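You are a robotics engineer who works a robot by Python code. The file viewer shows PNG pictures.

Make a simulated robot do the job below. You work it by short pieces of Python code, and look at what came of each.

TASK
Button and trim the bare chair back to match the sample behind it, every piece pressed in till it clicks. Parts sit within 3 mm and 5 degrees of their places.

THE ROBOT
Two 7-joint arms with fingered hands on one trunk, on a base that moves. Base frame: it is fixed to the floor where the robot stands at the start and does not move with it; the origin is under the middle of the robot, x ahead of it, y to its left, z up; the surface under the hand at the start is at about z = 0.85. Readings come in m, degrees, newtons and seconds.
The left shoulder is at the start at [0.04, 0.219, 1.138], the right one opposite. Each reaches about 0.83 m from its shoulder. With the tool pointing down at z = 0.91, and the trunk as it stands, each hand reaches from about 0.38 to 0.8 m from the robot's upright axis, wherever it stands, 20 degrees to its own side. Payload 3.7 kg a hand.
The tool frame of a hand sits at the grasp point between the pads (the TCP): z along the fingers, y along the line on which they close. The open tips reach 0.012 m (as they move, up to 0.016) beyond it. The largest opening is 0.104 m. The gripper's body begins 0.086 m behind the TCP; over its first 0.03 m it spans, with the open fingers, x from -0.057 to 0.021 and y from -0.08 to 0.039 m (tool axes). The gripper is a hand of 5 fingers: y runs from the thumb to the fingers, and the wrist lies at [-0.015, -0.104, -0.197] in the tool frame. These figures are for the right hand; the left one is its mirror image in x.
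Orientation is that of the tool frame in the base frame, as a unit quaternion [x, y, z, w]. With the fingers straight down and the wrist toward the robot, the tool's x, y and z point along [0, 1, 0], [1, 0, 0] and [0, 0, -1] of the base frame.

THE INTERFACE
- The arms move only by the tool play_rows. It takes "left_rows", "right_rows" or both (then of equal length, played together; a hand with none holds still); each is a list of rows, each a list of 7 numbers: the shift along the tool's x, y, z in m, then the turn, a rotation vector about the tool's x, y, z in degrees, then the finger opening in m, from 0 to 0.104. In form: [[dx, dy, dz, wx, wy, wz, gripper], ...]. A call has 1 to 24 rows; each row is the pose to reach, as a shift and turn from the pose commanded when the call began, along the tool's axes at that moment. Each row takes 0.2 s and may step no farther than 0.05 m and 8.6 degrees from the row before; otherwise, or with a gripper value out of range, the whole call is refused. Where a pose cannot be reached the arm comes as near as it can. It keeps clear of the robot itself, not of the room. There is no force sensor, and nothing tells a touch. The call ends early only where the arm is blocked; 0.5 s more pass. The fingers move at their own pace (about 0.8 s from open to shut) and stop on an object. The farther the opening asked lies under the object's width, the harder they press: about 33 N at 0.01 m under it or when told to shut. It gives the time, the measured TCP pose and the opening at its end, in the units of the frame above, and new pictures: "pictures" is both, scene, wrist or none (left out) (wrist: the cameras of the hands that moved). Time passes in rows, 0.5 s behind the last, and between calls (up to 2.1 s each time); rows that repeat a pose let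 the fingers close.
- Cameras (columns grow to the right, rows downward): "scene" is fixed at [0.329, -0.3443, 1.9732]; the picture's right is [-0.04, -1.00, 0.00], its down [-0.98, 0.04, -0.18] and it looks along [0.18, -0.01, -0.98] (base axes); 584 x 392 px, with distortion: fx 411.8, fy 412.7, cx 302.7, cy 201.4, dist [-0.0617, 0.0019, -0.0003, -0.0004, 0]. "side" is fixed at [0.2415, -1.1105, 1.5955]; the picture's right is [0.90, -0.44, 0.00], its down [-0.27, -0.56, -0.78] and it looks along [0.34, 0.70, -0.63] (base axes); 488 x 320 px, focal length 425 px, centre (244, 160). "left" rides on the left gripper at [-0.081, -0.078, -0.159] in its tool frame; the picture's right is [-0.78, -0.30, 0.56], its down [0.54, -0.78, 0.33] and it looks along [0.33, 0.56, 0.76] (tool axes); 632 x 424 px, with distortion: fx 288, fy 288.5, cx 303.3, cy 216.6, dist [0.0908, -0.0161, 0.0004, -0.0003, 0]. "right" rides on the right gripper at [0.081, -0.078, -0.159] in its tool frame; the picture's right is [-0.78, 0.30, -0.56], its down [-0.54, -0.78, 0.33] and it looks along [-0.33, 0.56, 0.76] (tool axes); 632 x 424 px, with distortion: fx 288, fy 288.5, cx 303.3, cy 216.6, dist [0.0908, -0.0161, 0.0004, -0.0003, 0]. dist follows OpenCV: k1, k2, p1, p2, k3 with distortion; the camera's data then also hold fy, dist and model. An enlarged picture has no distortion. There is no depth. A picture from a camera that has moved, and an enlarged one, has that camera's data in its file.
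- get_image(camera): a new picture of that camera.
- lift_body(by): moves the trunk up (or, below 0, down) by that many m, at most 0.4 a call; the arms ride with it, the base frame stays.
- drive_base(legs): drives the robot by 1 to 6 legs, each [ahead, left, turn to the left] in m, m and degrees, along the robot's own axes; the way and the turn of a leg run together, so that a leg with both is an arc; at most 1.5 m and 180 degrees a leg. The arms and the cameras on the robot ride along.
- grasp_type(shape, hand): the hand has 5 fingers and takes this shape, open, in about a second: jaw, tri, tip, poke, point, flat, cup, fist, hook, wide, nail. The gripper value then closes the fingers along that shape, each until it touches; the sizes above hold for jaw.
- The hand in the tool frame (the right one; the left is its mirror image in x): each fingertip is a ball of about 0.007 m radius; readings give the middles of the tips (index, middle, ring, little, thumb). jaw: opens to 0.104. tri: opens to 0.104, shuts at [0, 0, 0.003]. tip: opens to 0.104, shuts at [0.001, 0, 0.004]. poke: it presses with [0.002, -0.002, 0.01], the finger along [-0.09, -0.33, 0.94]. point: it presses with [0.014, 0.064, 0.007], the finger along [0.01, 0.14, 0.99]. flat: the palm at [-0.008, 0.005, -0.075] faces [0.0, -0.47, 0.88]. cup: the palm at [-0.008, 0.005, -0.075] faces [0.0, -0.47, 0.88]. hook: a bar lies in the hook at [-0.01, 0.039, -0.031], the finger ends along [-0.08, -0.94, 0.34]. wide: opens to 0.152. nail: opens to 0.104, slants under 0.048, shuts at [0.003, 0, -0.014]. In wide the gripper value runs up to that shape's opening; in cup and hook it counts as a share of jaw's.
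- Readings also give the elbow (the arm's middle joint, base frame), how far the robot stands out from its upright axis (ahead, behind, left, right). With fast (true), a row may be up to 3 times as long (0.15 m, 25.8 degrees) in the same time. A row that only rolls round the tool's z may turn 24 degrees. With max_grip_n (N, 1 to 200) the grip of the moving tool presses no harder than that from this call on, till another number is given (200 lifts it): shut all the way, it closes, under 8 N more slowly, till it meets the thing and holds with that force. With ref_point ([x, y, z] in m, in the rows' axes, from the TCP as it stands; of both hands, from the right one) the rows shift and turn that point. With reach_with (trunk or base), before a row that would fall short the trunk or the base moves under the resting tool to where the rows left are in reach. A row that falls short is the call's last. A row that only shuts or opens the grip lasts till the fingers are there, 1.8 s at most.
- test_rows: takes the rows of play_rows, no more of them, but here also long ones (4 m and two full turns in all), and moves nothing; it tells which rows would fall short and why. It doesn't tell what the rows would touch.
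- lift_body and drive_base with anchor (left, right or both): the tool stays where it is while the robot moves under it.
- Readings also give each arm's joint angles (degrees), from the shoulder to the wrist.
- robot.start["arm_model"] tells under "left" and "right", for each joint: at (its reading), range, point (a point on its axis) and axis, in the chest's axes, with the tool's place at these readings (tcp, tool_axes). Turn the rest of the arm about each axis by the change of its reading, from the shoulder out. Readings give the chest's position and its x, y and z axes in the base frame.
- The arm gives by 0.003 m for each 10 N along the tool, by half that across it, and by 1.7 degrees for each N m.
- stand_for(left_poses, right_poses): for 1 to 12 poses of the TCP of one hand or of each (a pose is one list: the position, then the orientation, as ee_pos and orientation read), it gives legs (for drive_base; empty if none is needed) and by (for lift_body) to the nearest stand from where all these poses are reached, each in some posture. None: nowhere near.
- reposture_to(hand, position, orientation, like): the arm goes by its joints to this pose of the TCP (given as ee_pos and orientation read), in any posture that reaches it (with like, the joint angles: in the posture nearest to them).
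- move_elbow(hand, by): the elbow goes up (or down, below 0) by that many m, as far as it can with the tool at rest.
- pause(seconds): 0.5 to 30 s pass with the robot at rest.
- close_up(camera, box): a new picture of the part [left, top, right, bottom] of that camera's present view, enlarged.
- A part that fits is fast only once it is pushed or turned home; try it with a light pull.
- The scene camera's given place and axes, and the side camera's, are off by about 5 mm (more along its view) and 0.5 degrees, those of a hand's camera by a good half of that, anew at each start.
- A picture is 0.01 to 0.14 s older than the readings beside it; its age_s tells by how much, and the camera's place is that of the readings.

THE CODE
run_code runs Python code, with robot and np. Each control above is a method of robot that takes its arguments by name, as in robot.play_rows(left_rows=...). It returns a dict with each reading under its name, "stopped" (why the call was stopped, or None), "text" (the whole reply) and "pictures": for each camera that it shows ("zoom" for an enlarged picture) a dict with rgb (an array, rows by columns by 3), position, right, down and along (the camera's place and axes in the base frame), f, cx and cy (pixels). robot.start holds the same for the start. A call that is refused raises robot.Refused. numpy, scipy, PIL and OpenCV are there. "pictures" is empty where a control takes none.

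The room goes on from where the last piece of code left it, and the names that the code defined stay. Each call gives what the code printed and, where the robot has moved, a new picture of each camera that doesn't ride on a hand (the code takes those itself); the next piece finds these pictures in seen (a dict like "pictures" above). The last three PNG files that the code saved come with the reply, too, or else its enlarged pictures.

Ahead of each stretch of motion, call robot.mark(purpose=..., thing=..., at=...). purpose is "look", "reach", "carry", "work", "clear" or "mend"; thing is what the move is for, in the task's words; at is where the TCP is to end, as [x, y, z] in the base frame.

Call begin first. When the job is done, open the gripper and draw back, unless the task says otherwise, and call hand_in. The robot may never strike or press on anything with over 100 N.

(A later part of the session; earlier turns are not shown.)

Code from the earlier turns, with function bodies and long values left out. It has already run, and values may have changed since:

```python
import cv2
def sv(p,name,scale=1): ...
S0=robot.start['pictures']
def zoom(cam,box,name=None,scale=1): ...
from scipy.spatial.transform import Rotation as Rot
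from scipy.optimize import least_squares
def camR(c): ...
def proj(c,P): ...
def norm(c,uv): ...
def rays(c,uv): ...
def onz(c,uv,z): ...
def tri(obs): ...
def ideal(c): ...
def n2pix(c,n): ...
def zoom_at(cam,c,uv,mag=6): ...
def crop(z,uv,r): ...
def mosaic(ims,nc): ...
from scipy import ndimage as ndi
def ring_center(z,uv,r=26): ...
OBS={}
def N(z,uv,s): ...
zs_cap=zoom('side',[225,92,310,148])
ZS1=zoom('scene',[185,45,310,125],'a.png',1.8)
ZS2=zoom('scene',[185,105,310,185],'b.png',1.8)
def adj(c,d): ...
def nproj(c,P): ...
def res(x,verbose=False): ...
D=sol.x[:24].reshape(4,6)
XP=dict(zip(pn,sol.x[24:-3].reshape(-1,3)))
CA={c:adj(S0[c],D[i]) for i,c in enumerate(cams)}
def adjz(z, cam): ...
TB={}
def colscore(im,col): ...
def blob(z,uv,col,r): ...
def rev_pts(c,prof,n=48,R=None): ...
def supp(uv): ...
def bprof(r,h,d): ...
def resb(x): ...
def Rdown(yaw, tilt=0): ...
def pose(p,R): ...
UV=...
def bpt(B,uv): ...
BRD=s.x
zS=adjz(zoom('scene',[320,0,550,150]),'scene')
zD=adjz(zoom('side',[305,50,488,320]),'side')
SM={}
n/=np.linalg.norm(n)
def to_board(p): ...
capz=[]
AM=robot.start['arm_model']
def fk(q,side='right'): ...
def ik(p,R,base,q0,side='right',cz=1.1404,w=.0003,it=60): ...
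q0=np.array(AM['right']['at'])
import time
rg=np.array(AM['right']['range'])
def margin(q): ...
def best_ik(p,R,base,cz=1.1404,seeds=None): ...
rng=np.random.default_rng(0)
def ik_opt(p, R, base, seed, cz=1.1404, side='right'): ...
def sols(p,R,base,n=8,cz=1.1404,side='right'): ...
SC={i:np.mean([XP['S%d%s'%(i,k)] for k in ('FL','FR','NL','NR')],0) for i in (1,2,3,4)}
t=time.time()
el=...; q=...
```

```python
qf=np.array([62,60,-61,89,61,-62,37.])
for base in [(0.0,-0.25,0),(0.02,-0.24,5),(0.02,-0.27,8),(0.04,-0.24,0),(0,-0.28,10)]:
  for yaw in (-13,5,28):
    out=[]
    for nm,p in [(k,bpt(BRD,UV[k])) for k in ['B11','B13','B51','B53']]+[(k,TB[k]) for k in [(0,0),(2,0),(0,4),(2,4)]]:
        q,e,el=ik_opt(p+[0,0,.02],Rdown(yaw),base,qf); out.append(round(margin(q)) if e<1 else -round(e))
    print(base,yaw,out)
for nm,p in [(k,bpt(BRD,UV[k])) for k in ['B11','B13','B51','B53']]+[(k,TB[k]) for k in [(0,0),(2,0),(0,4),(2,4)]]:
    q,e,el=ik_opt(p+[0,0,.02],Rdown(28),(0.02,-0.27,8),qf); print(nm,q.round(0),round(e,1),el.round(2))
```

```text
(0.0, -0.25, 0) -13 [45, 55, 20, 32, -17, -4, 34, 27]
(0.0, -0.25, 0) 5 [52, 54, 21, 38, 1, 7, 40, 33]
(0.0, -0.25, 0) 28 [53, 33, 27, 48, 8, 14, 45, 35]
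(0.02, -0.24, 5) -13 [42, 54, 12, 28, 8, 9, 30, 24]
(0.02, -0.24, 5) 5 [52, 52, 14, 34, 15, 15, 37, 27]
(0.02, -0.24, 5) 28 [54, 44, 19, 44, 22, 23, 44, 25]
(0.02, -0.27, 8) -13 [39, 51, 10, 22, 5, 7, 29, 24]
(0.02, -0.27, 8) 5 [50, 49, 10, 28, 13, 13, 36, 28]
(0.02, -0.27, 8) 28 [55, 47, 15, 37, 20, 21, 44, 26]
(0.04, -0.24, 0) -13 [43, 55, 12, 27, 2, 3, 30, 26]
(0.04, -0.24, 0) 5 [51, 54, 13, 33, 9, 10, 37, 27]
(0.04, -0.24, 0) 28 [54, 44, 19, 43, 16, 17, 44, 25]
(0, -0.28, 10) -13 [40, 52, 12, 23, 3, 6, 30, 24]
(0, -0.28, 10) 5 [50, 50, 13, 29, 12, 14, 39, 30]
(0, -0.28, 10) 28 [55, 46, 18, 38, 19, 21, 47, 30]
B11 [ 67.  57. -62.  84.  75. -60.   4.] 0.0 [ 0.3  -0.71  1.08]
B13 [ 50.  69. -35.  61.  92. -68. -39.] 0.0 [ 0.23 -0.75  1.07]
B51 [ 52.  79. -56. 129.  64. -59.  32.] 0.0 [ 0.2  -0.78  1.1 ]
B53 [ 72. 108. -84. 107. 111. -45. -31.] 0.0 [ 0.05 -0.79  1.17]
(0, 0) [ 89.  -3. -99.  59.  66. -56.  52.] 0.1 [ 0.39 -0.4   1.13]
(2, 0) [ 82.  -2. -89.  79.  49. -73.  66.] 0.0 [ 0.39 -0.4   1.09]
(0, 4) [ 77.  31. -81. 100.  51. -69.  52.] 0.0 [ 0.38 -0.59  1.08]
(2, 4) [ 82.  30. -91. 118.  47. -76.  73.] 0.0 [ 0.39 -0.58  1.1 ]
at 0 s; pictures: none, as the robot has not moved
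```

```python
from scipy.spatial.transform import Slerp
ST=robot.start
def upd(r):
    global ST
    ST=r
    if r.get('stopped'): print('STOPPED:',r['stopped'])
    return r
def tcp(r=None,h='right'):
    r=r or ST; return np.array(r[h+'_ee_pos'],float),Rot.from_quat(r[h+'_orientation']).as_matrix()
CMD={'right':None,'left':None}; GRIP={'right':.104,'left':.104}
def plan(p0,R0,g0,wps,acc=.022,wmax=8.0):
    # wps: dicts p,R,g,v (m per row),b (blend radius)
    P=[np.array(p0,float)]; Rs=[R0]; G=[g0]; V=[]; Bl=[0]
    for w in wps:
        P.append(np.array(w.get('p',P[-1]),float)); Rs.append(w.get('R',Rs[-1])); G.append(w.get('g',G[-1])); V.append(w.get('v',.048)); Bl.append(w.get('b',0.))
    Rc=Rot.from_matrix(R0)
    X=[np.r_[P[i],(Rc.inv()*Rot.from_matrix(Rs[i])).as_rotvec(degrees=True),G[i]] for i in range(len(P))]
    def dist(a,b): return max(np.linalg.norm(a[:3]-b[:3]),np.linalg.norm(a[3:6]-b[3:6])*.048/wmax,1e-6)
    pts=[X[0]]; vs=[V[0]]; cur=X[0]
    for i in range(1,len(X)):
        b=Bl[i] if i<len(X)-1 else 0
        if b>0:
            L1=dist(X[i-1],X[i]); L2=dist(X[i],X[i+1])
            a=X[i]+(X[i-1]-X[i])*min(b/L1,1.0 if Bl[i-1]==0 else .5)*.999; c=X[i]+(X[i+1]-X[i])*min(b/L2,.5 if (i+1<len(X)-1 and Bl[i+1]>0) else .999)
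        else: a=X[i]
        for t in np.linspace(0,1,41)[1:]: pts.append(cur+(a-cur)*t); vs.append(V[i-1])
        cur=a
        if b>0:
            for t in np.linspace(0,1,41)[1:]: pts.append((1-t)**2*a+2*t*(1-t)*X[i]+t*t*c); vs.append(V[i-1]*(1-t)+V[i]*t)
            cur=c
    pts=np.array(pts); ds=np.array([dist(pts[i],pts[i+1]) for i in range(len(pts)-1)]); v=np.array(vs,float)
    v[0]=min(v[0],acc*.4); v[-1]=min(v[-1],acc*.3)
    for i in range(1,len(v)): v[i]=min(v[i],np.sqrt(v[i-1]**2+2*acc*ds[i-1]))
    for i in range(len(v)-2,-1,-1): v[i]=min(v[i],np.sqrt(v[i+1]**2+2*acc*ds[i]))
    T=np.r_[0,np.cumsum(2*ds/(v[1:]+v[:-1]))]; n=max(1,int(np.ceil(T[-1]-.05)))
    ts=np.linspace(0,T[-1],n+1)[1:]
    Y=np.stack([np.interp(ts,T,pts[:,k]) for k in range(7)],1)
    return [(y[:3],R0@Rot.from_rotvec(y[3:6],degrees=True).as_matrix(),y[6]) for y in Y]
def torows(p0,R0,seq):
    return [[float(a) for a in np.r_[R0.T@(p-p0),Rot.from_matrix(R0.T@R).as_rotvec(degrees=True),np.clip(g,0,.104)]] for p,R,g in seq]
def start_pose(h,fromcmd):
    return CMD[h] if (fromcmd and CMD[h] is not None) else tcp(None,h)
def play(seq,h='right',fromcmd=False,pictures='none',**kw):
    p0,R0=start_pose(h,fromcmd)
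    while seq:
        part,seq=seq[:24],seq[24:]
        r=upd(robot.play_rows(**{h+'_rows':torows(p0,R0,part)},pictures=pictures if not seq else 'none',**kw))
        p0,R0=part[-1][:2]; CMD[h]=(p0,R0); GRIP[h]=part[-1][2]
        if r.get('stopped'): CMD[h]=None; print(r['text']); break
    return r
def go(wps,h='right',fromcmd=False,hold=0,acc=.022,test=False,**kw):
    p0,R0=start_pose(h,fromcmd); seq=plan(p0,R0,GRIP[h],wps,acc=acc); seq+=[seq[-1]]*hold
    if test: return robot.test_rows(**{h+'_rows':torows(p0,R0,seq[:24])})
    return play(seq,h,fromcmd,**kw)
def err(h='right'):
    p,R=tcp(None,h); return ((p-CMD[h][0])*1000).round(2),Rot.from_matrix(R@CMD[h][1].T).as_rotvec(degrees=True).round(2)
def mark(purpose,thing,at): robot.mark(purpose=purpose,thing=thing,at=[float(a) for a in at])
def handcam(p,R,h):
    s=1 if h=='right' else -1; c=dict(S0[h]); p0,R0=tcp(robot.start,h)
    c['position']=p+R@R0.T@(S0[h]['position']-p0); c['right'],c['down'],c['along']=(R@R0.T@camR(S0[h])).T; return c
for yaw in (-20,-35): print(proj(handcam(np.array([.42,.2,1.17]),Rdown(yaw),'left'),[TB[0,0],TB[2,0],TB[0,4],TB[2,4],TB[2,4]+[0,0,.08]]).round(0).tolist())
mark('reach','buttons',[.51,-.53,1.16])
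r=upd(robot.drive_base(legs=[[0.01,-0.24,5]])); print(r['text'])
V1=robot.get_image(camera='right'); print(V1.keys())
sv(V1['pictures']['right'],'a.png',1.5)
print(go([dict(p=[.42,.2,1.17],R=Rdown(-25))],h='left',test=True)['text'])
```

```text
[[446.0, 113.0], [492.0, 147.0], [561.0, 20.0], [635.0, 44.0], [658.0, -16.0]]
[[394.0, 128.0], [441.0, 148.0], [464.0, 41.0], [526.0, 48.0], [528.0, 1.0]]
time_s: 2.5
left_ee_pos: [0.4891, -0.1825, 1.1733]
left_orientation: [0.675, 0.738, 0.0, -0.001]
left_gripper_width: 0.1036
left_shape: jaw
left_fingertips: [[-0.0063, 0.0579, 0.0027], [0.0117, 0.0587, 0.0044], [0.0276, 0.0599, 0.0], [0.0429, 0.0565, -0.0189], [-0.0002, -0.0587, 0.0013]]
left_joint angles: [111.7, 17.8, -72.4, 95.2, 76.2, -103.7, 73.5]
left_elbow: [0.3168, 0.0901, 1.2603]
right_ee_pos: [0.5082, -0.5304, 1.1591]
right_orientation: [0.676, 0.737, 0.0, -0.002]
right_gripper_width: 0.1039
right_shape: jaw
right_fingertips: [[0.0064, 0.0577, 0.0027], [-0.0106, 0.059, 0.0043], [-0.0279, 0.0593, 0.0], [-0.0426, 0.0568, -0.0196], [-0.0001, -0.0585, 0.0017]]
right_joint angles: [87.0, 60.7, -40.6, 105.2, -105.0, 107.0, -145.9]
right_elbow: [0.2707, -0.7078, 1.1429]
trunk travel left (down, up): [-0.375, 0.096]
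robot x, y, heading: [0.0218, -0.2393, 5.2]
stands out: [0.547, 0.36, 0.364, 0.568]
chest position: [0.0227, -0.2392, 1.1406]
chest axes: [[0.996, 0.0888, -0.0016], [-0.0888, 0.996, 0.0012], [0.0017, -0.001, 1.0]]
dict_keys(['stopped', 'text', 'taken', 'pictures'])
every row is in reach
left fingertips at the last pose, as now bent (base frame): [[0.468, 0.17, 1.166], [0.476, 0.185, 1.165], [0.484, 0.2, 1.169], [0.488, 0.215, 1.188], [0.365, 0.225, 1.167]]
at 3 s; pictures: scene, side, a.png
```

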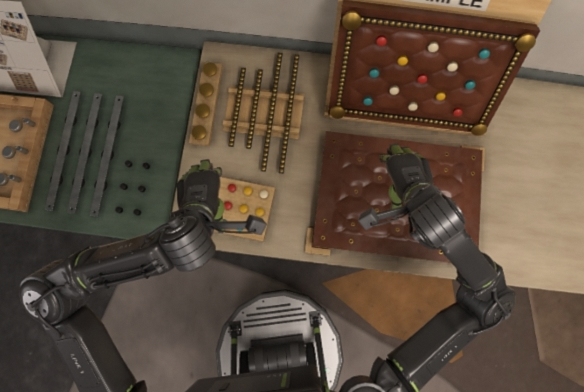

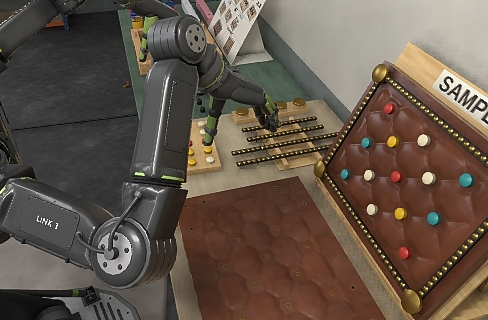

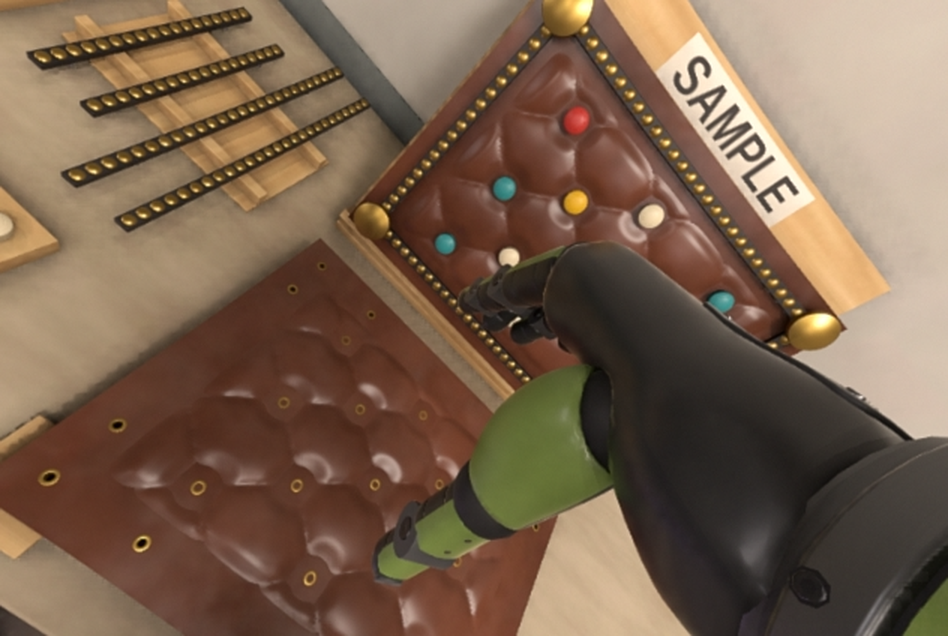

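```python
print(ST['right_orientation'],ST['right_ee_pos'])
def shot(cam='right'): return robot.get_image(camera=cam)['pictures'][cam]
def ortho(z,c,half,res,ax=None):
    n=int(half/res); g=np.arange(-n,n+1)*res; a,b=np.meshgrid(g,g)
    ex,ey=(np.array([1.,0,0]),np.array([0,1.,0])) if ax is None else ax
    P=c+a.reshape(-1,1)*ex+b.reshape(-1,1)*ey; uv=proj(z,P).astype(np.float32).reshape(len(g),len(g),2)
    return cv2.remap(z['rgb'].astype(np.uint8),uv[...,0],uv[...,1],cv2.INTER_LINEAR,borderMode=cv2.BORDER_REPLICATE)
def find_ring(z,p,half=.014,res=.0001,r0=.0051):
    im=ortho(z,p,half,res); f=im.astype(float); n=im.shape[0]//2
    s=ndi.gaussian_filter((f[...,1]-f[...,2])/(f[...,0]+20),1.5); s=np.clip(s,0,.45)
    k=int(.0068/res); yy,xx=np.mgrid[-k:k+1,-k:k+1]*res; rr=np.hypot(xx,yy)
    a=((rr>.0034)&(rr<.0048)).astype(float); b=((rr>.0055)&(rr<.0068)).astype(float); T=a/a.sum()-b/b.sum()
    C=cv2.matchTemplate(s.astype(np.float32),T.astype(np.float32),cv2.TM_CCORR); iy,ix=np.unravel_index(C.argmax(),C.shape); c=np.array([ix+k,iy+k],float)
    th=np.linspace(0,2*np.pi,72,endpoint=False); d=np.c_[np.cos(th),np.sin(th)]; rs=np.arange(.0038,.0066,res/2)/res
    prof=ndi.map_coordinates(s,[c[1]+d[:,1:]*rs,c[0]+d[:,:1]*rs],order=1,mode='nearest')
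    gr=-ndi.gaussian_filter1d(prof,3,axis=1,order=1); j=gr.argmax(1); st=prof[:,:6].mean(1)-prof[:,-8:].mean(1); ok=(st>.06)&(j>3)&(j<len(rs)-4)
    if ok.sum()<20: return None,0,im
    E=(c+d*rs[j][:,None])[ok]
    s_=least_squares(lambda x:(np.linalg.norm(E-x[:2],axis=1)-x[2])*res/.0001,np.r_[c,r0/res],loss='cauchy')
    q=(np.abs(s_.fun)<2.5).sum()/72
    if not .0046<s_.x[2]*res<.0057: q=0
    im=im.copy(); cv2.circle(im,(int(s_.x[0]),int(s_.x[1])),int(s_.x[2]),(0,255,0) if q>.7 else (255,0,0),1)
    return p+np.r_[(s_.x[:2]-n)*res,0],q,im
EXT=D[2].copy()
pT0,RT0=tcp(robot.start)
# nominal camera in the tool frame
def tool_of(c): # tool pose from the nominal camera pose
    R=camR(c)@RCT.T; return c['position']-R@PCT,R
RCT=RT0.T@camR(S0['right']); PCT=RT0.T@(S0['right']['position']-pT0); print(PCT,RCT.T)
EXT=np.r_[RT0.T@D[2][:3],RT0.T@D[2][3:]]  # correction in tool axes
def cal(c,ext=None):
    e=EXT if ext is None else ext; R=camR(c)@RCT.T
    return adj(c,np.r_[R@e[:3],R@e[3:]])
def see_holes(names=None,cam='right',c=None,qmin=.7,show=None):
    c=c or shot(cam); cc=cal(c); out={}; ims=[]; H,W=c['rgb'].shape[:2]
    for k in names or UV:
        p=bpt(BRD,UV[k]); q=(p-cc['position'])@camR(cc)
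        if q[2]<.05 or np.hypot(q[0],q[1])/q[2]>1.3: continue
        uv=proj(cc,p)[0]
        if not(10<uv[0]<W-10 and 10<uv[1]<H-10): continue
        z=cal(zoom_at(cam,c,uv)); pp,qq,im=find_ring(z,p); ims.append(cv2.resize(im,(140,140),interpolation=cv2.INTER_AREA))
        if qq>qmin: out[k]=nproj(z,pp)[0]
    if show and ims: sv(mosaic(ims,7),show)
    return c,out
VIEWS=[(S0['right'],{k:OBS['right',k] for c_,k in OBS if c_=='right'})]
t=time.time(); c,o=see_holes(show='a.png'); VIEWS.append((c,o)); print(time.time()-t)
for k in o: print(k,((onz(ideal(cal(c)),o[k],BRD[2])[0]-bpt(BRD,UV[k]))*1000).round(2))
mark('clear','left hand, out of the way of the buttons',[.42,.2,1.17])
r=go([dict(p=[.42,.2,1.17],R=Rdown(-35))],h='left'); print(r['text'],err('left'))
sv(shot('left'),'b.png',1.5)
```

```text
[0.676, 0.737, 0.0, -0.002] [0.5082, -0.5304, 1.1591]
[ 0.08117139 -0.08092995 -0.1591    ] [[-0.77535889  0.29831772 -0.55661938]
 [-0.53638151 -0.7763143   0.33110571]
 [-0.33333688  0.55528609  0.7619343 ]]
19.883326053619385
CFL [ 0.72 -0.2   0.  ]
CNL [ 1.48 -0.66  0.  ]
FL [0.87 0.03 0.  ]
NL [ 1.56 -0.36  0.  ]
LF [ 0.9  -0.23  0.  ]
LN [ 1.36 -0.57  0.  ]
B11 [ 0.9  -0.08  0.  ]
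B12 [1.08 0.21 0.  ]
B21 [1.15 0.04 0.  ]
B22 [1.22 0.32 0.  ]
B31 [ 1.15 -0.17  0.  ]
B32 [1.25 0.2  0.  ]
B41 [ 1.32 -0.04  0.  ]
B51 [ 1.39 -0.31  0.  ]
B52 [1.5  0.12 0.  ]
time_s: 5.1
left_ee_pos: [0.4193, 0.2009, 1.1721]
left_orientation: [0.885, 0.465, 0.001, 0.002]
left_gripper_width: 0.1037
left_shape: jaw
left_fingertips: [[-0.0063, 0.0579, 0.0027], [0.0117, 0.0587, 0.0044], [0.0276, 0.0599, 0.0], [0.0429, 0.0565, -0.0189], [-0.0002, -0.0587, 0.0013]]
left_joint angles: [103.0, 72.6, -60.6, 85.7, 106.3, -97.1, -18.6]
left_elbow: [0.1223, 0.2877, 1.1744]
right_ee_pos: [0.5086, -0.53, 1.1593]
right_orientation: [0.675, 0.738, -0.001, -0.002]
right_gripper_width: 0.1039
right_shape: jaw
right_fingertips: [[0.0064, 0.0577, 0.0027], [-0.0106, 0.059, 0.0043], [-0.0279, 0.0593, 0.0], [-0.0426, 0.0568, -0.0196], [-0.0001, -0.0585, 0.0017]]
right_joint angles: [87.1, 60.6, -40.6, 105.0, -105.0, 107.0, -146.0]
right_elbow: [0.2702, -0.7057, 1.1442]
left joints allow a turn about the tool's z of: [50.0, -150.0]
trunk travel left (down, up): [-0.375, 0.096]
robot x, y, heading: [0.0218, -0.2393, 5.2]
stands out: [0.536, 0.36, 0.579, 0.566]
chest position: [0.0221, -0.2382, 1.1402]
chest axes: [[0.996, 0.0889, -0.0014], [-0.0889, 0.996, -0.0002], [0.0014, 0.0004, 1.0]] (array([-0.7,  0.9,  2.1]), array([-0.15, -0.21,  0.44]))
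at 5 s; pictures: scene, side, a.png, b.png
```

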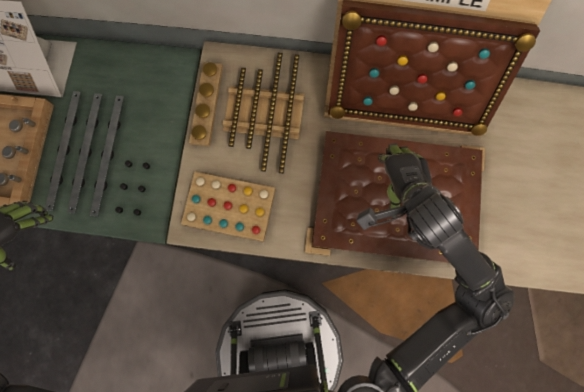

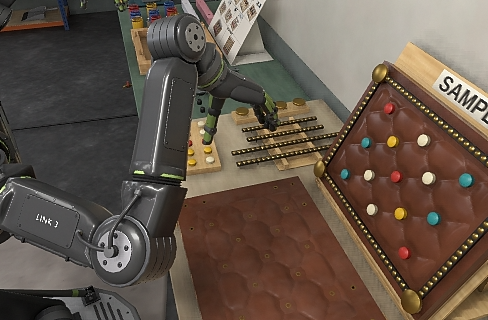

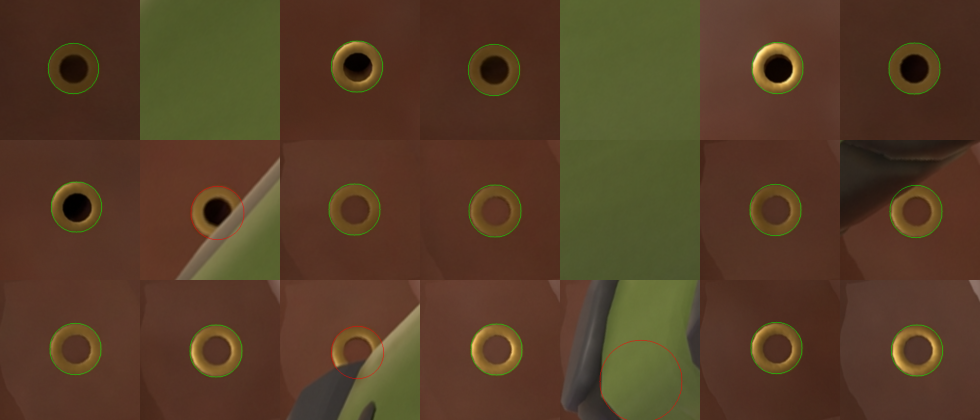

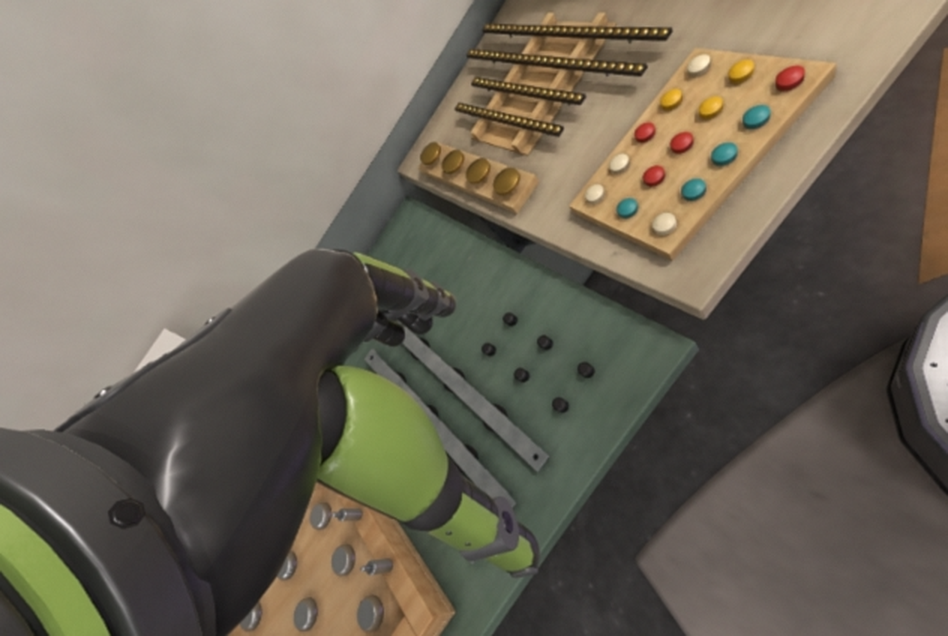

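```python
cR=shot('right'); cL=shot('left')
for c,h,r in [(S0['right'],'right',robot.start),(cR,'right',ST),(S0['left'],'left',robot.start),(cL,'left',ST)]:
    p,R=tcp(r,h); print(h,(R.T@(c['position']-p)).round(4),(R.T@camR(c)).T.round(4).tolist())
zl=zoom('left',[360,0,465,70],'a.png',1.7)
zl2=zoom('left',[260,45,385,145],'b.png',1.7)
zl3=zoom('left',[375,20,565,180],'c.png',1.7)
```

```text
right [ 0.0812 -0.0809 -0.1591] [[-0.7754, 0.2983, -0.5566], [-0.5364, -0.7763, 0.3311], [-0.3333, 0.5553, 0.7619]]
right [ 0.083  -0.0788 -0.1596] [[-0.7762, 0.2936, -0.5579], [-0.5343, -0.7761, 0.3349], [-0.3347, 0.558, 0.7593]]
left [-0.0814 -0.0763 -0.1599] [[-0.7757, -0.2989, 0.5559], [0.5362, -0.7767, 0.3306], [0.3329, 0.5545, 0.7627]]
left [-0.082  -0.0776 -0.1593] [[-0.775, -0.2987, 0.5569], [0.537, -0.7758, 0.3313], [0.3331, 0.5558, 0.7616]]
at 5 s; pictures: a.png, b.png, c.png
```

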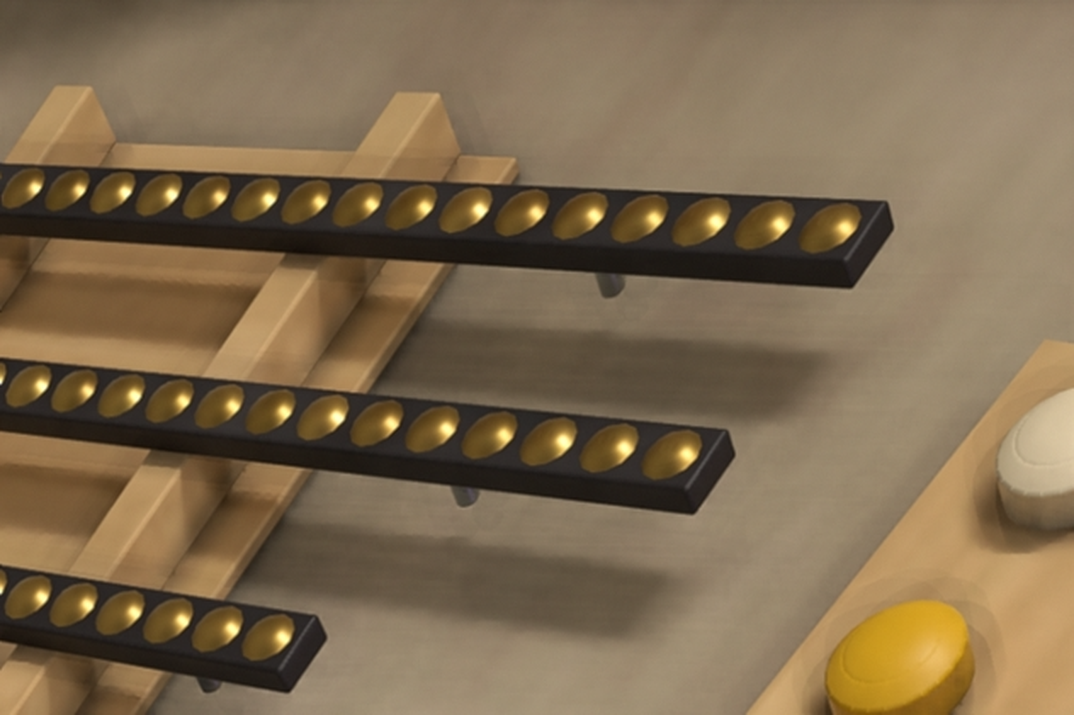

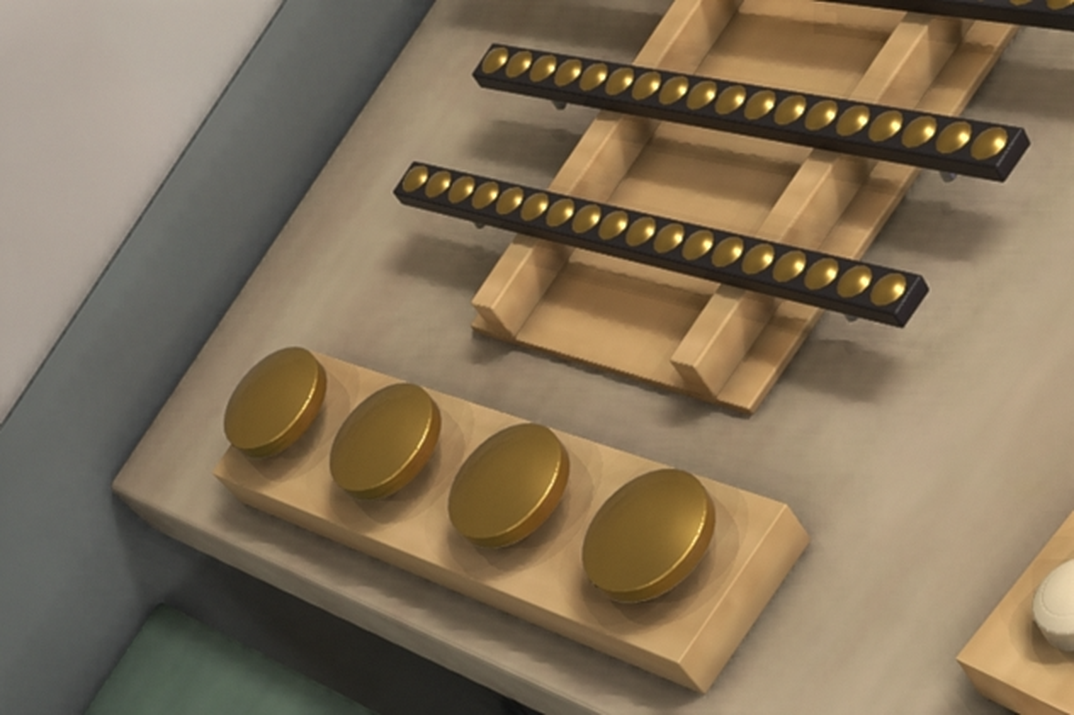

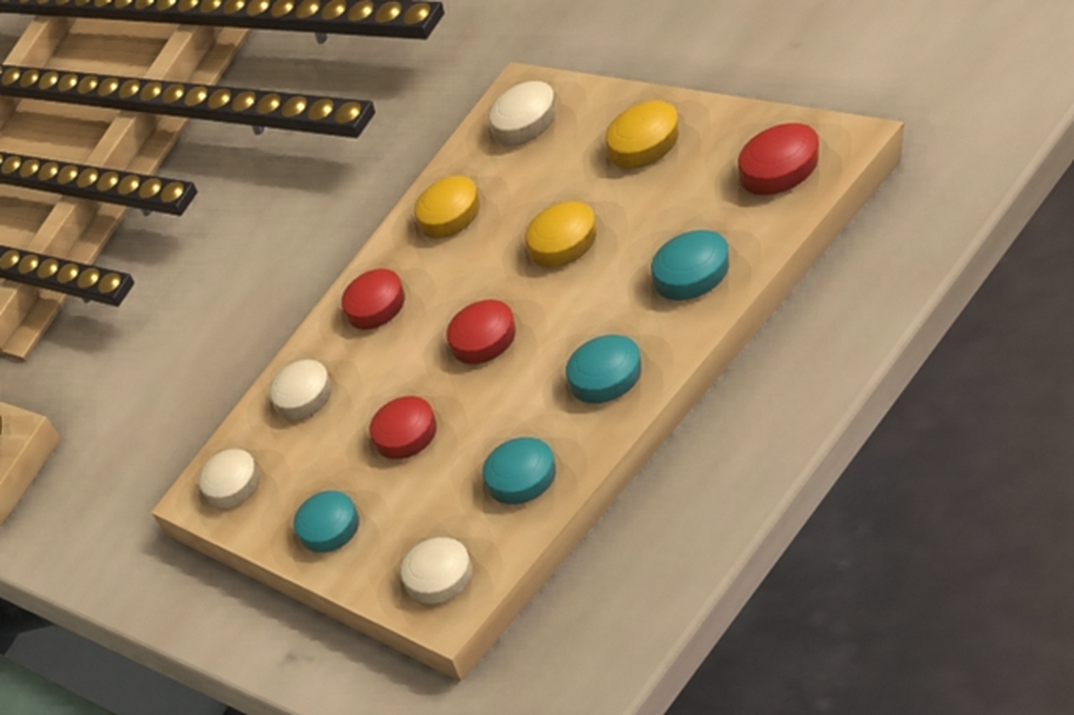

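```python
c,o=see_holes(names=['CFL','CNL','FL','NL','LF','LN','B12','B21','B32','B52','B51']); VIEWS.append((c,o))
def pnp(c,o,pts=None,sp=.003,sr=.5,spx=.0002):
    c0=cal(c); ks=list(o); P=np.array([bpt(BRD,UV[k]) if pts is None else pts[k] for k in ks]); n=np.array([o[k] for k in ks])
    s=least_squares(lambda d:np.r_[((nproj(adj(c0,d),P)-n)/spx).ravel(),d[:3]/sp,d[3:]/np.radians(sr)],np.zeros(6),x_scale=.001,loss='soft_l1')
    cov=np.linalg.inv(s.jac.T@s.jac)
    return s.x,np.sqrt(np.mean(s.fun[:-6]**2)),cov
for c,o in VIEWS:
    d,rms,cov=pnp(c,o); print((d[:3]*1000).round(2),np.degrees(d[3:]).round(3),round(rms,2),(np.sqrt(np.diag(cov))[:3]*1000).round(2),c['position'],c['along'])
for i in range(3):
    c=shot(); print(c['position'],c['along'])
print(robot.get_image(camera='right')['text'],robot.get_image(camera='right')['taken'])
```

```text
[0.08 0.46 0.51] [-0.008  0.032 -0.005] 0.46 [0.41 0.28 0.42] [ 0.3806 -0.2532  1.3191] [ 0.5543 -0.3349 -0.7619]
[-0.75  0.21  1.68] [ 0.028  0.104 -0.043] 0.47 [0.4  0.41 0.23] [ 0.4235 -0.4572  1.3184] [ 0.5816 -0.2839 -0.7624]
[-0.42  0.62  1.09] [-0.195  0.169 -0.002] 0.65 [0.47 0.54 0.29] [ 0.4234 -0.4545  1.3194] [ 0.5824 -0.2828 -0.7622]
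[ 0.4234 -0.4545  1.3194] [ 0.5824 -0.2828 -0.7622]
[ 0.4234 -0.4545  1.3194] [ 0.5824 -0.2828 -0.7622]
[ 0.4234 -0.4545  1.3194] [ 0.5824 -0.2828 -0.7622]
taken
at 5 s; pictures: 164_zoom.png, 165_zoom.png, 166_zoom.png
```

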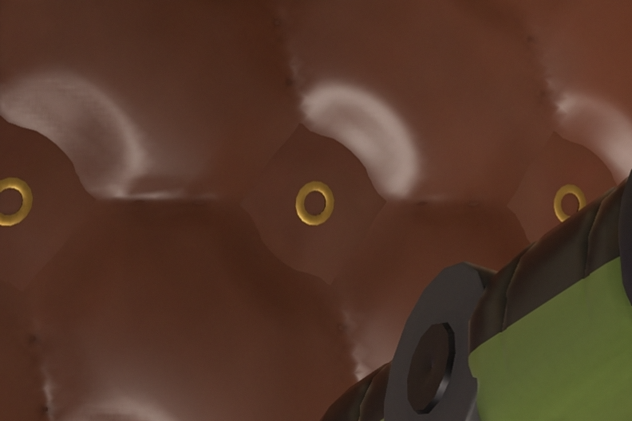

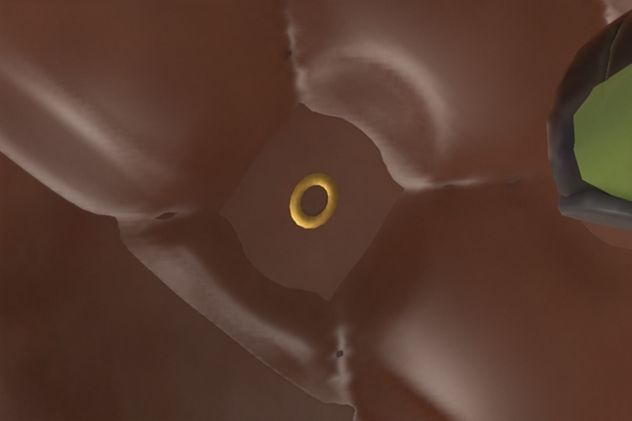

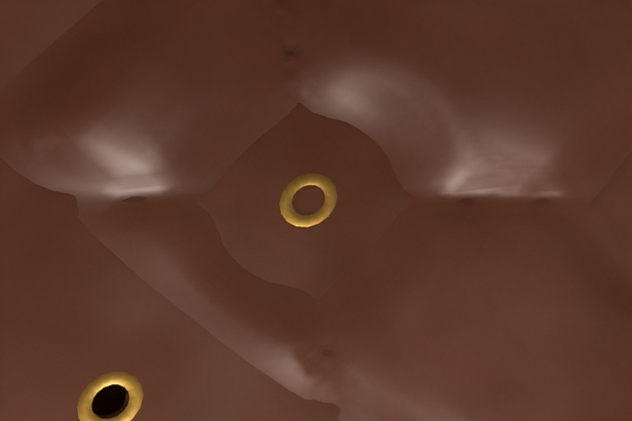

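```python
YB=28.
# tray grid from the fitted buttons
kk=list(TB); A=np.array([[1,k[0],k[1]] for k in kk],float); G_=np.linalg.lstsq(A,np.array([TB[k][:2] for k in kk]),rcond=None)[0]
TG={k:np.r_[np.array([1,k[0],k[1]])@G_,0.866] for k in kk}; print(G_,np.linalg.norm(G_[1:],axis=1))
tgt=TG[2,3]+[0,0,.105]
q,e,el=ik_opt(tgt,Rdown(YB),(0.0218,-0.2393,5.2),qf); print(q.round(0),e,el)
mark('reach','teal button',tgt)
r=upd(robot.grasp_type(shape='tri',hand='right')); print(r['right_fingertips'],r['right_gripper_width'])
r=upd(robot.reposture_to(hand='right',position=[float(a) for a in tgt],orientation=pose(tgt,Rdown(YB))[3:],like=[float(a) for a in q])); print(r['text'])
CMD['right']=None
c=shot(); sv(c,'a.png',1.6); print(tool_of(c))
```

```text
[[ 0.60058566 -0.073081  ]
 [-0.04863473  0.01165574]
 [-0.01057592 -0.04384179]] [0.05001193 0.04509936]
[ 97.  24. -92. 112.  62. -74.  71.] 0.0013798991723028768 [ 0.3830062  -0.5369757   1.17390185]
[[0.0093, 0.0584, 0.003], [-0.0086, 0.0598, 0.0048], [-0.0256, -0.0076, -0.0525], [-0.0363, -0.0081, -0.0565], [-0.0001, -0.0585, 0.0017]] 0.1016
time_s: 12.2
left_ee_pos: [0.4173, 0.2003, 1.1723]
left_orientation: [0.887, 0.462, 0.0, 0.002]
left_gripper_width: 0.1037
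left_shape: jaw
left_fingertips: [[-0.0063, 0.0579, 0.0027], [0.0117, 0.0587, 0.0044], [0.0276, 0.0599, 0.0], [0.0429, 0.0565, -0.0189], [-0.0002, -0.0587, 0.0013]]
left_joint angles: [103.6, 72.3, -61.0, 85.3, 106.4, -97.5, -18.7]
left_elbow: [0.1193, 0.2915, 1.1737]
right_ee_pos: [0.4704, -0.1806, 0.9703]
right_orientation: [0.517, 0.856, -0.003, 0.001]
right_gripper_width: 0.1016
right_shape: tri
right_fingertips: [[0.0093, 0.0584, 0.003], [-0.0086, 0.0598, 0.0048], [-0.0248, -0.0074, -0.0552], [-0.0362, -0.008, -0.0605], [-0.0001, -0.06, 0.002]]
right_joint angles: [95.0, 24.1, -89.5, 113.0, 60.8, -76.5, 70.2]
right_elbow: [0.3844, -0.5382, 1.161]
trunk travel left (down, up): [-0.375, 0.096]
robot x, y, heading: [0.0218, -0.2393, 5.2]
stands out: [0.531, 0.361, 0.58, 0.385]
chest position: [0.0207, -0.2362, 1.1376]
chest axes: [[0.996, 0.0889, -0.0015], [-0.0889, 0.996, -0.0014], [0.0013, 0.0015, 1.0]]
(array([ 0.47359611, -0.18113143,  0.97070846]), array([[-0.4659403 ,  0.88481495, -0.0014641 ],
       [ 0.88481549,  0.46593728, -0.00199878],
       [-0.00108637, -0.00222677, -0.99999693]]))
at 12 s; pictures: scene, side, a.png
```

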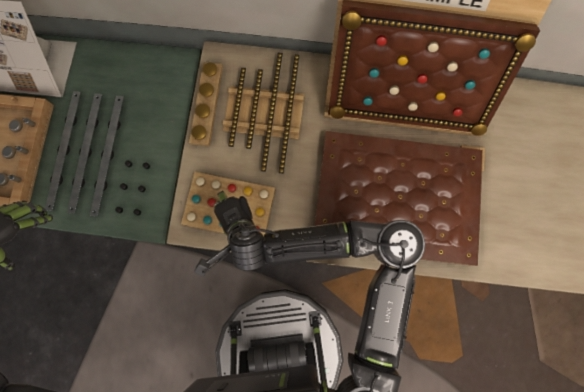

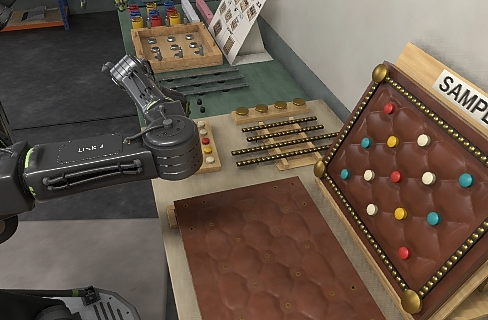

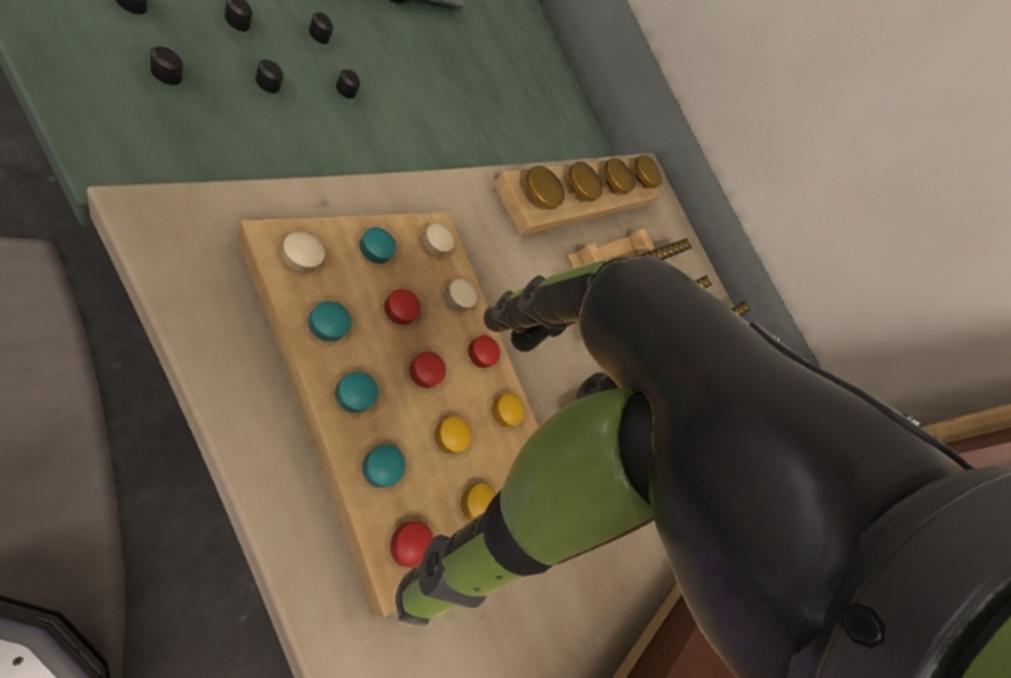

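```python
def draw(z,P,col=(0,255,0),im=None,s=1,closed=True,hull=False):
    im=z['rgb'].astype(np.uint8).copy() if im is None else im
    uv=(proj(z,P)+.5)*s-.5
    if hull: uv=cv2.convexHull(uv.astype(np.float32))[:,0,:]
    cv2.polylines(im,[np.round(uv*16).astype(np.int32)],closed,col,1,cv2.LINE_AA,4); return im
def ball(c,r=.007):
    t=np.linspace(-np.pi/2,np.pi/2,13); return rev_pts(np.array(c),[(r*np.cos(a),r*np.sin(a)) for a in t],24)
c=shot(); cc=cal(c)
z=cal(zoom_at('right',c,proj(cc,TG[2,3])[0])); sv(z,'a.png',1.6)
p,R=tcp(); tips=[p+R@np.array(t) for t in ST['right_fingertips']]
z2=cal(zoom_at('right',c,proj(cc,tips[0])[0]+[15,5])); im=draw(z2,ball(tips[0]),hull=True); im=draw(z2,ball(tips[1]),im=im,hull=True); sv(im,'b.png',1.6)
z3=cal(zoom_at('right',c,proj(cc,tips[4])[0])); im=draw(z3,ball(tips[4]),hull=True); sv(im,'c.png',1.6)
```

```text
at 12 s; pictures: a.png, b.png, c.png
```

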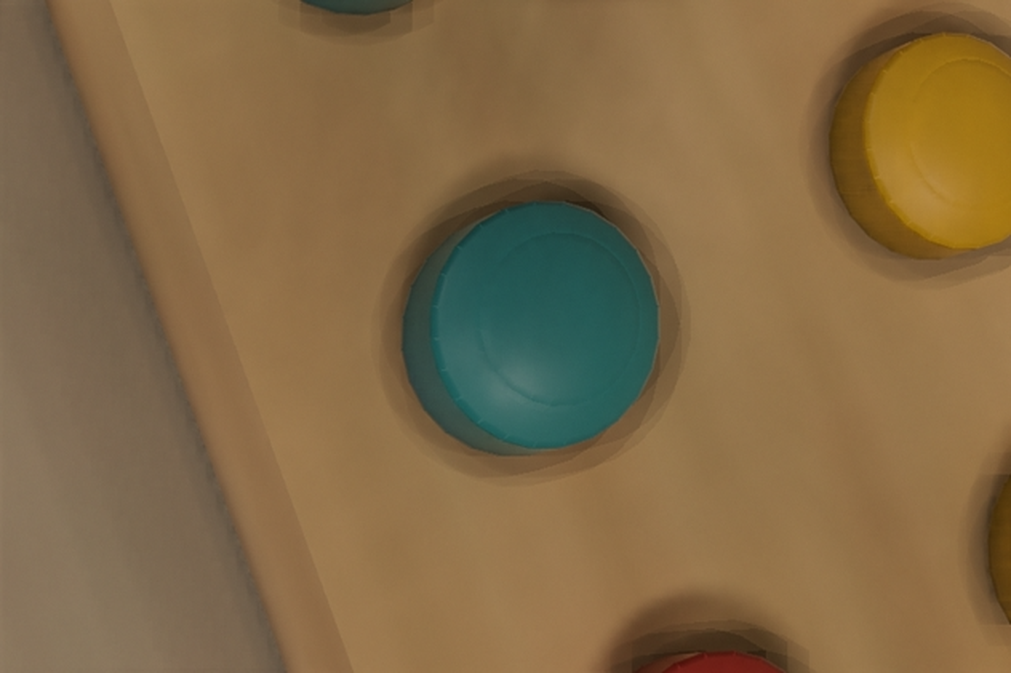

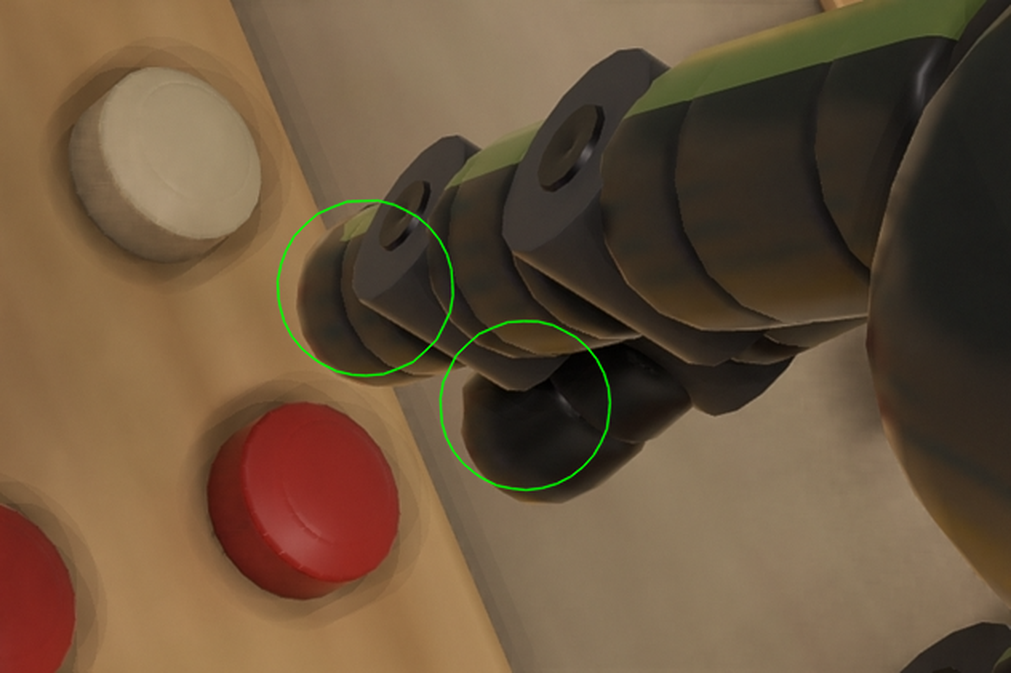

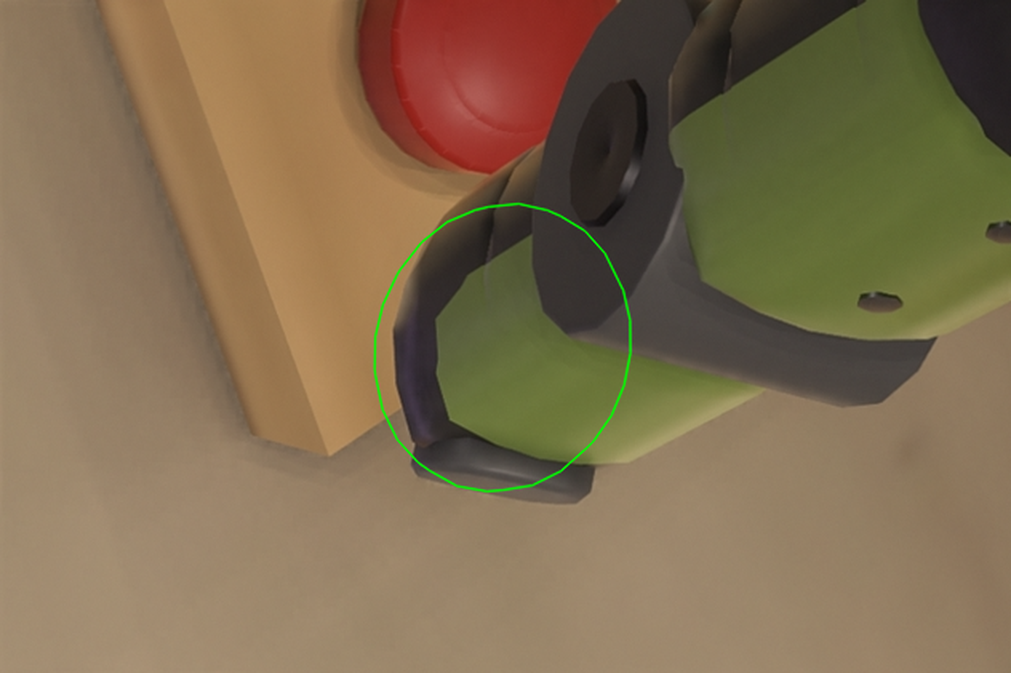

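```python
PCT=np.array([.081,-.078,-.159])
def feat(z):
    if 'F' not in z:
        f=ndi.gaussian_filter(z['rgb'].astype(float),(.8,.8,0)); s=f.sum(2)+15
        z['F']=np.dstack([f/s[...,None]*8,np.log(s)*1.5])
    return z['F']
def samp(F,uv):
    uv=uv.astype(np.float32); return cv2.remap(F.astype(np.float32),uv[...,0],uv[...,1],cv2.INTER_LINEAR,borderMode=cv2.BORDER_REPLICATE)
def disc_edges(z,c,r,h,R=None,n=72):
    # model points on the outline of a short cylinder: returns local pts, kind (0 top outline,1 bottom outline,2 near rim)
    R=np.eye(3) if R is None else R; a=np.linspace(0,2*np.pi,n,endpoint=False); d=np.c_[np.cos(a),np.sin(a),np.zeros(n)]
    v=R.T@(z['position']-c); face=(d@v-r)/np.linalg.norm(v[:2])
    L=[];K=[];T=[]
    for i in range(n):
        t=np.array([-d[i,1],d[i,0],0])
        if face[i]<.02: L.append(d[i]*r+[0,0,h]);K.append(0);T.append(t)
        if face[i]>0.02: L.append(d[i]*r);K.append(1);T.append(t)
        if face[i]>.35: L.append(d[i]*r+[0,0,h]);K.append(2);T.append(t)
    L=np.array(L);T=np.array(T); P=c+L@R.T; uv=proj(z,P); t2=proj(z,P+T@R.T*1e-4)-uv; nn=np.c_[t2[:,1],-t2[:,0]]; nn/=np.linalg.norm(nn,axis=1)[:,None]
    sg=np.sign(((uv-proj(z,c+L*[0,0,1]@R.T))*nn).sum(1)); return L,np.array(K),uv,nn*sg[:,None]
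def edge_search(z,uv,nn,K,w,chroma,ctol=1.0):
    F=feat(z); ts=np.arange(-w-5,w+5.01,.5); pr=samp(F,uv[:,None,:]+nn[:,None,:]*ts[None,:,None])
    g=np.linalg.norm(ndi.gaussian_filter1d(pr,2,axis=1,order=1),axis=2)*2
    ins=np.linalg.norm(np.roll(pr[...,:3],7,axis=1)-chroma,axis=2); g=g*np.exp(-(ins/ctol)**2/2)
    g[:,:10]=0; g[:,-10:]=0; j=(g*np.exp(-(ts/w)**2/2)).argmax(1); i=np.arange(len(j)); j=np.clip(j,1,len(ts)-2)
    a,b,c_=g[i,j-1],g[i,j],g[i,j+1]; off=np.clip(.5*(a-c_)/np.minimum(a-2*b+c_,-1e-9),-1,1)
    ok=(b>np.where(K==2,.02,.05))&(j>10)&(j<len(ts)-11)
    H,W=F.shape[:2]; ok&=(uv[:,0]>4)&(uv[:,0]<W-5)&(uv[:,1]>4)&(uv[:,1]<H-5)
    return uv+nn*(ts[j]+off*.5)[:,None],ok
def chroma_in(z,c,r,h):
    P=rev_pts(c,[(r*.2,h),(r*.45,h)],16); return np.median(samp(feat(z),proj(z,P)[None])[0][:,:3],0)
def coarse(z,c,r,h,rad=.005):
    ch=chroma_in(z,c,r,h); F=feat(z); m=np.exp(-(np.linalg.norm(F[...,:3]-ch,axis=2)/.55)**2/2)
    L,K,uv,nn=disc_edges(z,c,r,h); k=K<2; uv,nn=uv[k],nn[k]; s=z['f']/((c-z['position'])@z['along']); best=(-1e9,)
    g=np.arange(-rad*s,rad*s+1,2.); dd=np.array([(a,b) for a in g for b in g])
    sc_=(samp(m,dd[:,None,:]+(uv-4*nn)[None])-samp(m,dd[:,None,:]+(uv+4*nn)[None])).mean(1)
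    return onz(z,proj(z,c)[0]+dd[sc_.argmax()],c[2])[0]
def fit_disc(z,c,r,h,free='xy',R=None,rad=.005,ctol=1.0,ws=(6,4,3),userim=True):
    c=np.array(c,float); R=np.eye(3) if R is None else R
    if rad: c=coarse(z,c,r,h,rad)
    for w in ws:
        ch=chroma_in(z,c,r,h); L,K,uv,nn=disc_edges(z,c,r,h,R); E,ok=edge_search(z,uv,nn,K,w,ch,ctol)
        if not userim: ok&=K<2
        def unpack(x):
            c2=c+np.r_[x[:2],0]; r2,h2,R2=r,h,R; i=2
            if 'z' in free: c2=c2+[0,0,x[i]]; i+=1
            if 'r' in free: r2=r+x[i]; i+=1
            if 'h' in free: h2=h+x[i]; i+=1
            if 't' in free: R2=Rot.from_rotvec([x[i]*100,x[i+1]*100,0]).as_matrix()@R; c2=c2+(R-R2)@[0,0,h]
            return c2,r2,h2,R2
        def f(x):
            c2,r2,h2,R2=unpack(x); return ((proj(z,c2+(L*[r2/r,r2/r,h2/h])@R2.T)-E)*nn).sum(1)[ok]
        n=2+sum(k in free for k in 'zrh')+2*('t' in free)
        if ok.sum()<15: return None
        s=least_squares(f,np.zeros(n),loss='cauchy',f_scale=.8,x_scale=1e-4); c,r,h,R=unpack(s.x)
    inl=np.abs(s.fun)<1.5
    return dict(c=c,r=r,h=h,R=R,q=inl.sum()/len(L),rms=np.sqrt(np.mean(s.fun[inl]**2)),E=E[ok],inl=inl,K=K[ok])
def show_fit(z,ft,size=240,pad=1.5):
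    im=z['rgb'].astype(np.uint8).copy()
    for hh in (0,ft['h']): im=draw(z,rev_pts(ft['c'],[(ft['r'],hh)],R=ft['R']),(255,255,255),im)
    for e,i in zip(ft['E'],ft['inl']): cv2.circle(im,(int(round(e[0])),int(round(e[1]))),1,(0,255,0) if i else (255,0,255),-1)
    r=int(pad*ft['r']*z['f']/((ft['c']-z['position'])@z['along'])); return cv2.resize(crop({'rgb':im},proj(z,ft['c']+[0,0,ft['h']/2])[0],r),(size,size))
ims=[]; ZT={}
for k in [(2,0),(2,1),(2,2),(2,3),(1,0),(1,1),(1,2),(1,3),(0,0),(0,1),(0,2),(0,3)]:
    z=cal(zoom_at('right',c,proj(cc,TG[k]+[0,0,.004])[0])); ZT[k]=z
    ft=fit_disc(z,TG[k],.0113,.008,'xyrh'); ims.append(show_fit(z,ft)); print(k,((ft['c']-TG[k])*1000).round(2),round(ft['r']*1000,2),round(ft['h']*1000,2),round(ft['q'],2),round(ft['rms'],2))
sv(mosaic(ims,4),'a.png')
```

```text
(2, 0) [ 1.99 -0.85  0.  ] 11.52 7.31 0.98 0.44
(2, 1) [ 1.88 -1.    0.  ] 11.49 7.1 0.95 0.24
(2, 2) [ 1.83 -1.09  0.  ] 11.47 7.08 0.96 0.23
(2, 3) [ 1.77 -1.13  0.  ] 11.46 7.13 0.97 0.26
(1, 0) [ 2.08 -1.03  0.  ] 11.53 7.21 0.98 0.39
(1, 1) [ 1.43 -1.21  0.  ] 11.09 8.66 0.95 0.5
(1, 2) [ 1.41 -1.17  0.  ] 11.12 8.64 0.93 0.61
(1, 3) [ 1.53 -1.15  0.  ] 11.29 8.18 0.85 0.5
(0, 0) [ 2.35 -1.08  0.  ] 11.52 7.34 0.97 0.35
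(0, 1) [ 2.27 -1.2   0.  ] 11.53 7.3 0.96 0.39
(0, 2) [ 1.51 -1.23  0.  ] 11.16 8.42 0.94 0.48
(0, 3) [ 1.54 -1.2   0.  ] 11.31 8.14 0.9 0.35
at 12 s; pictures: a.png
```

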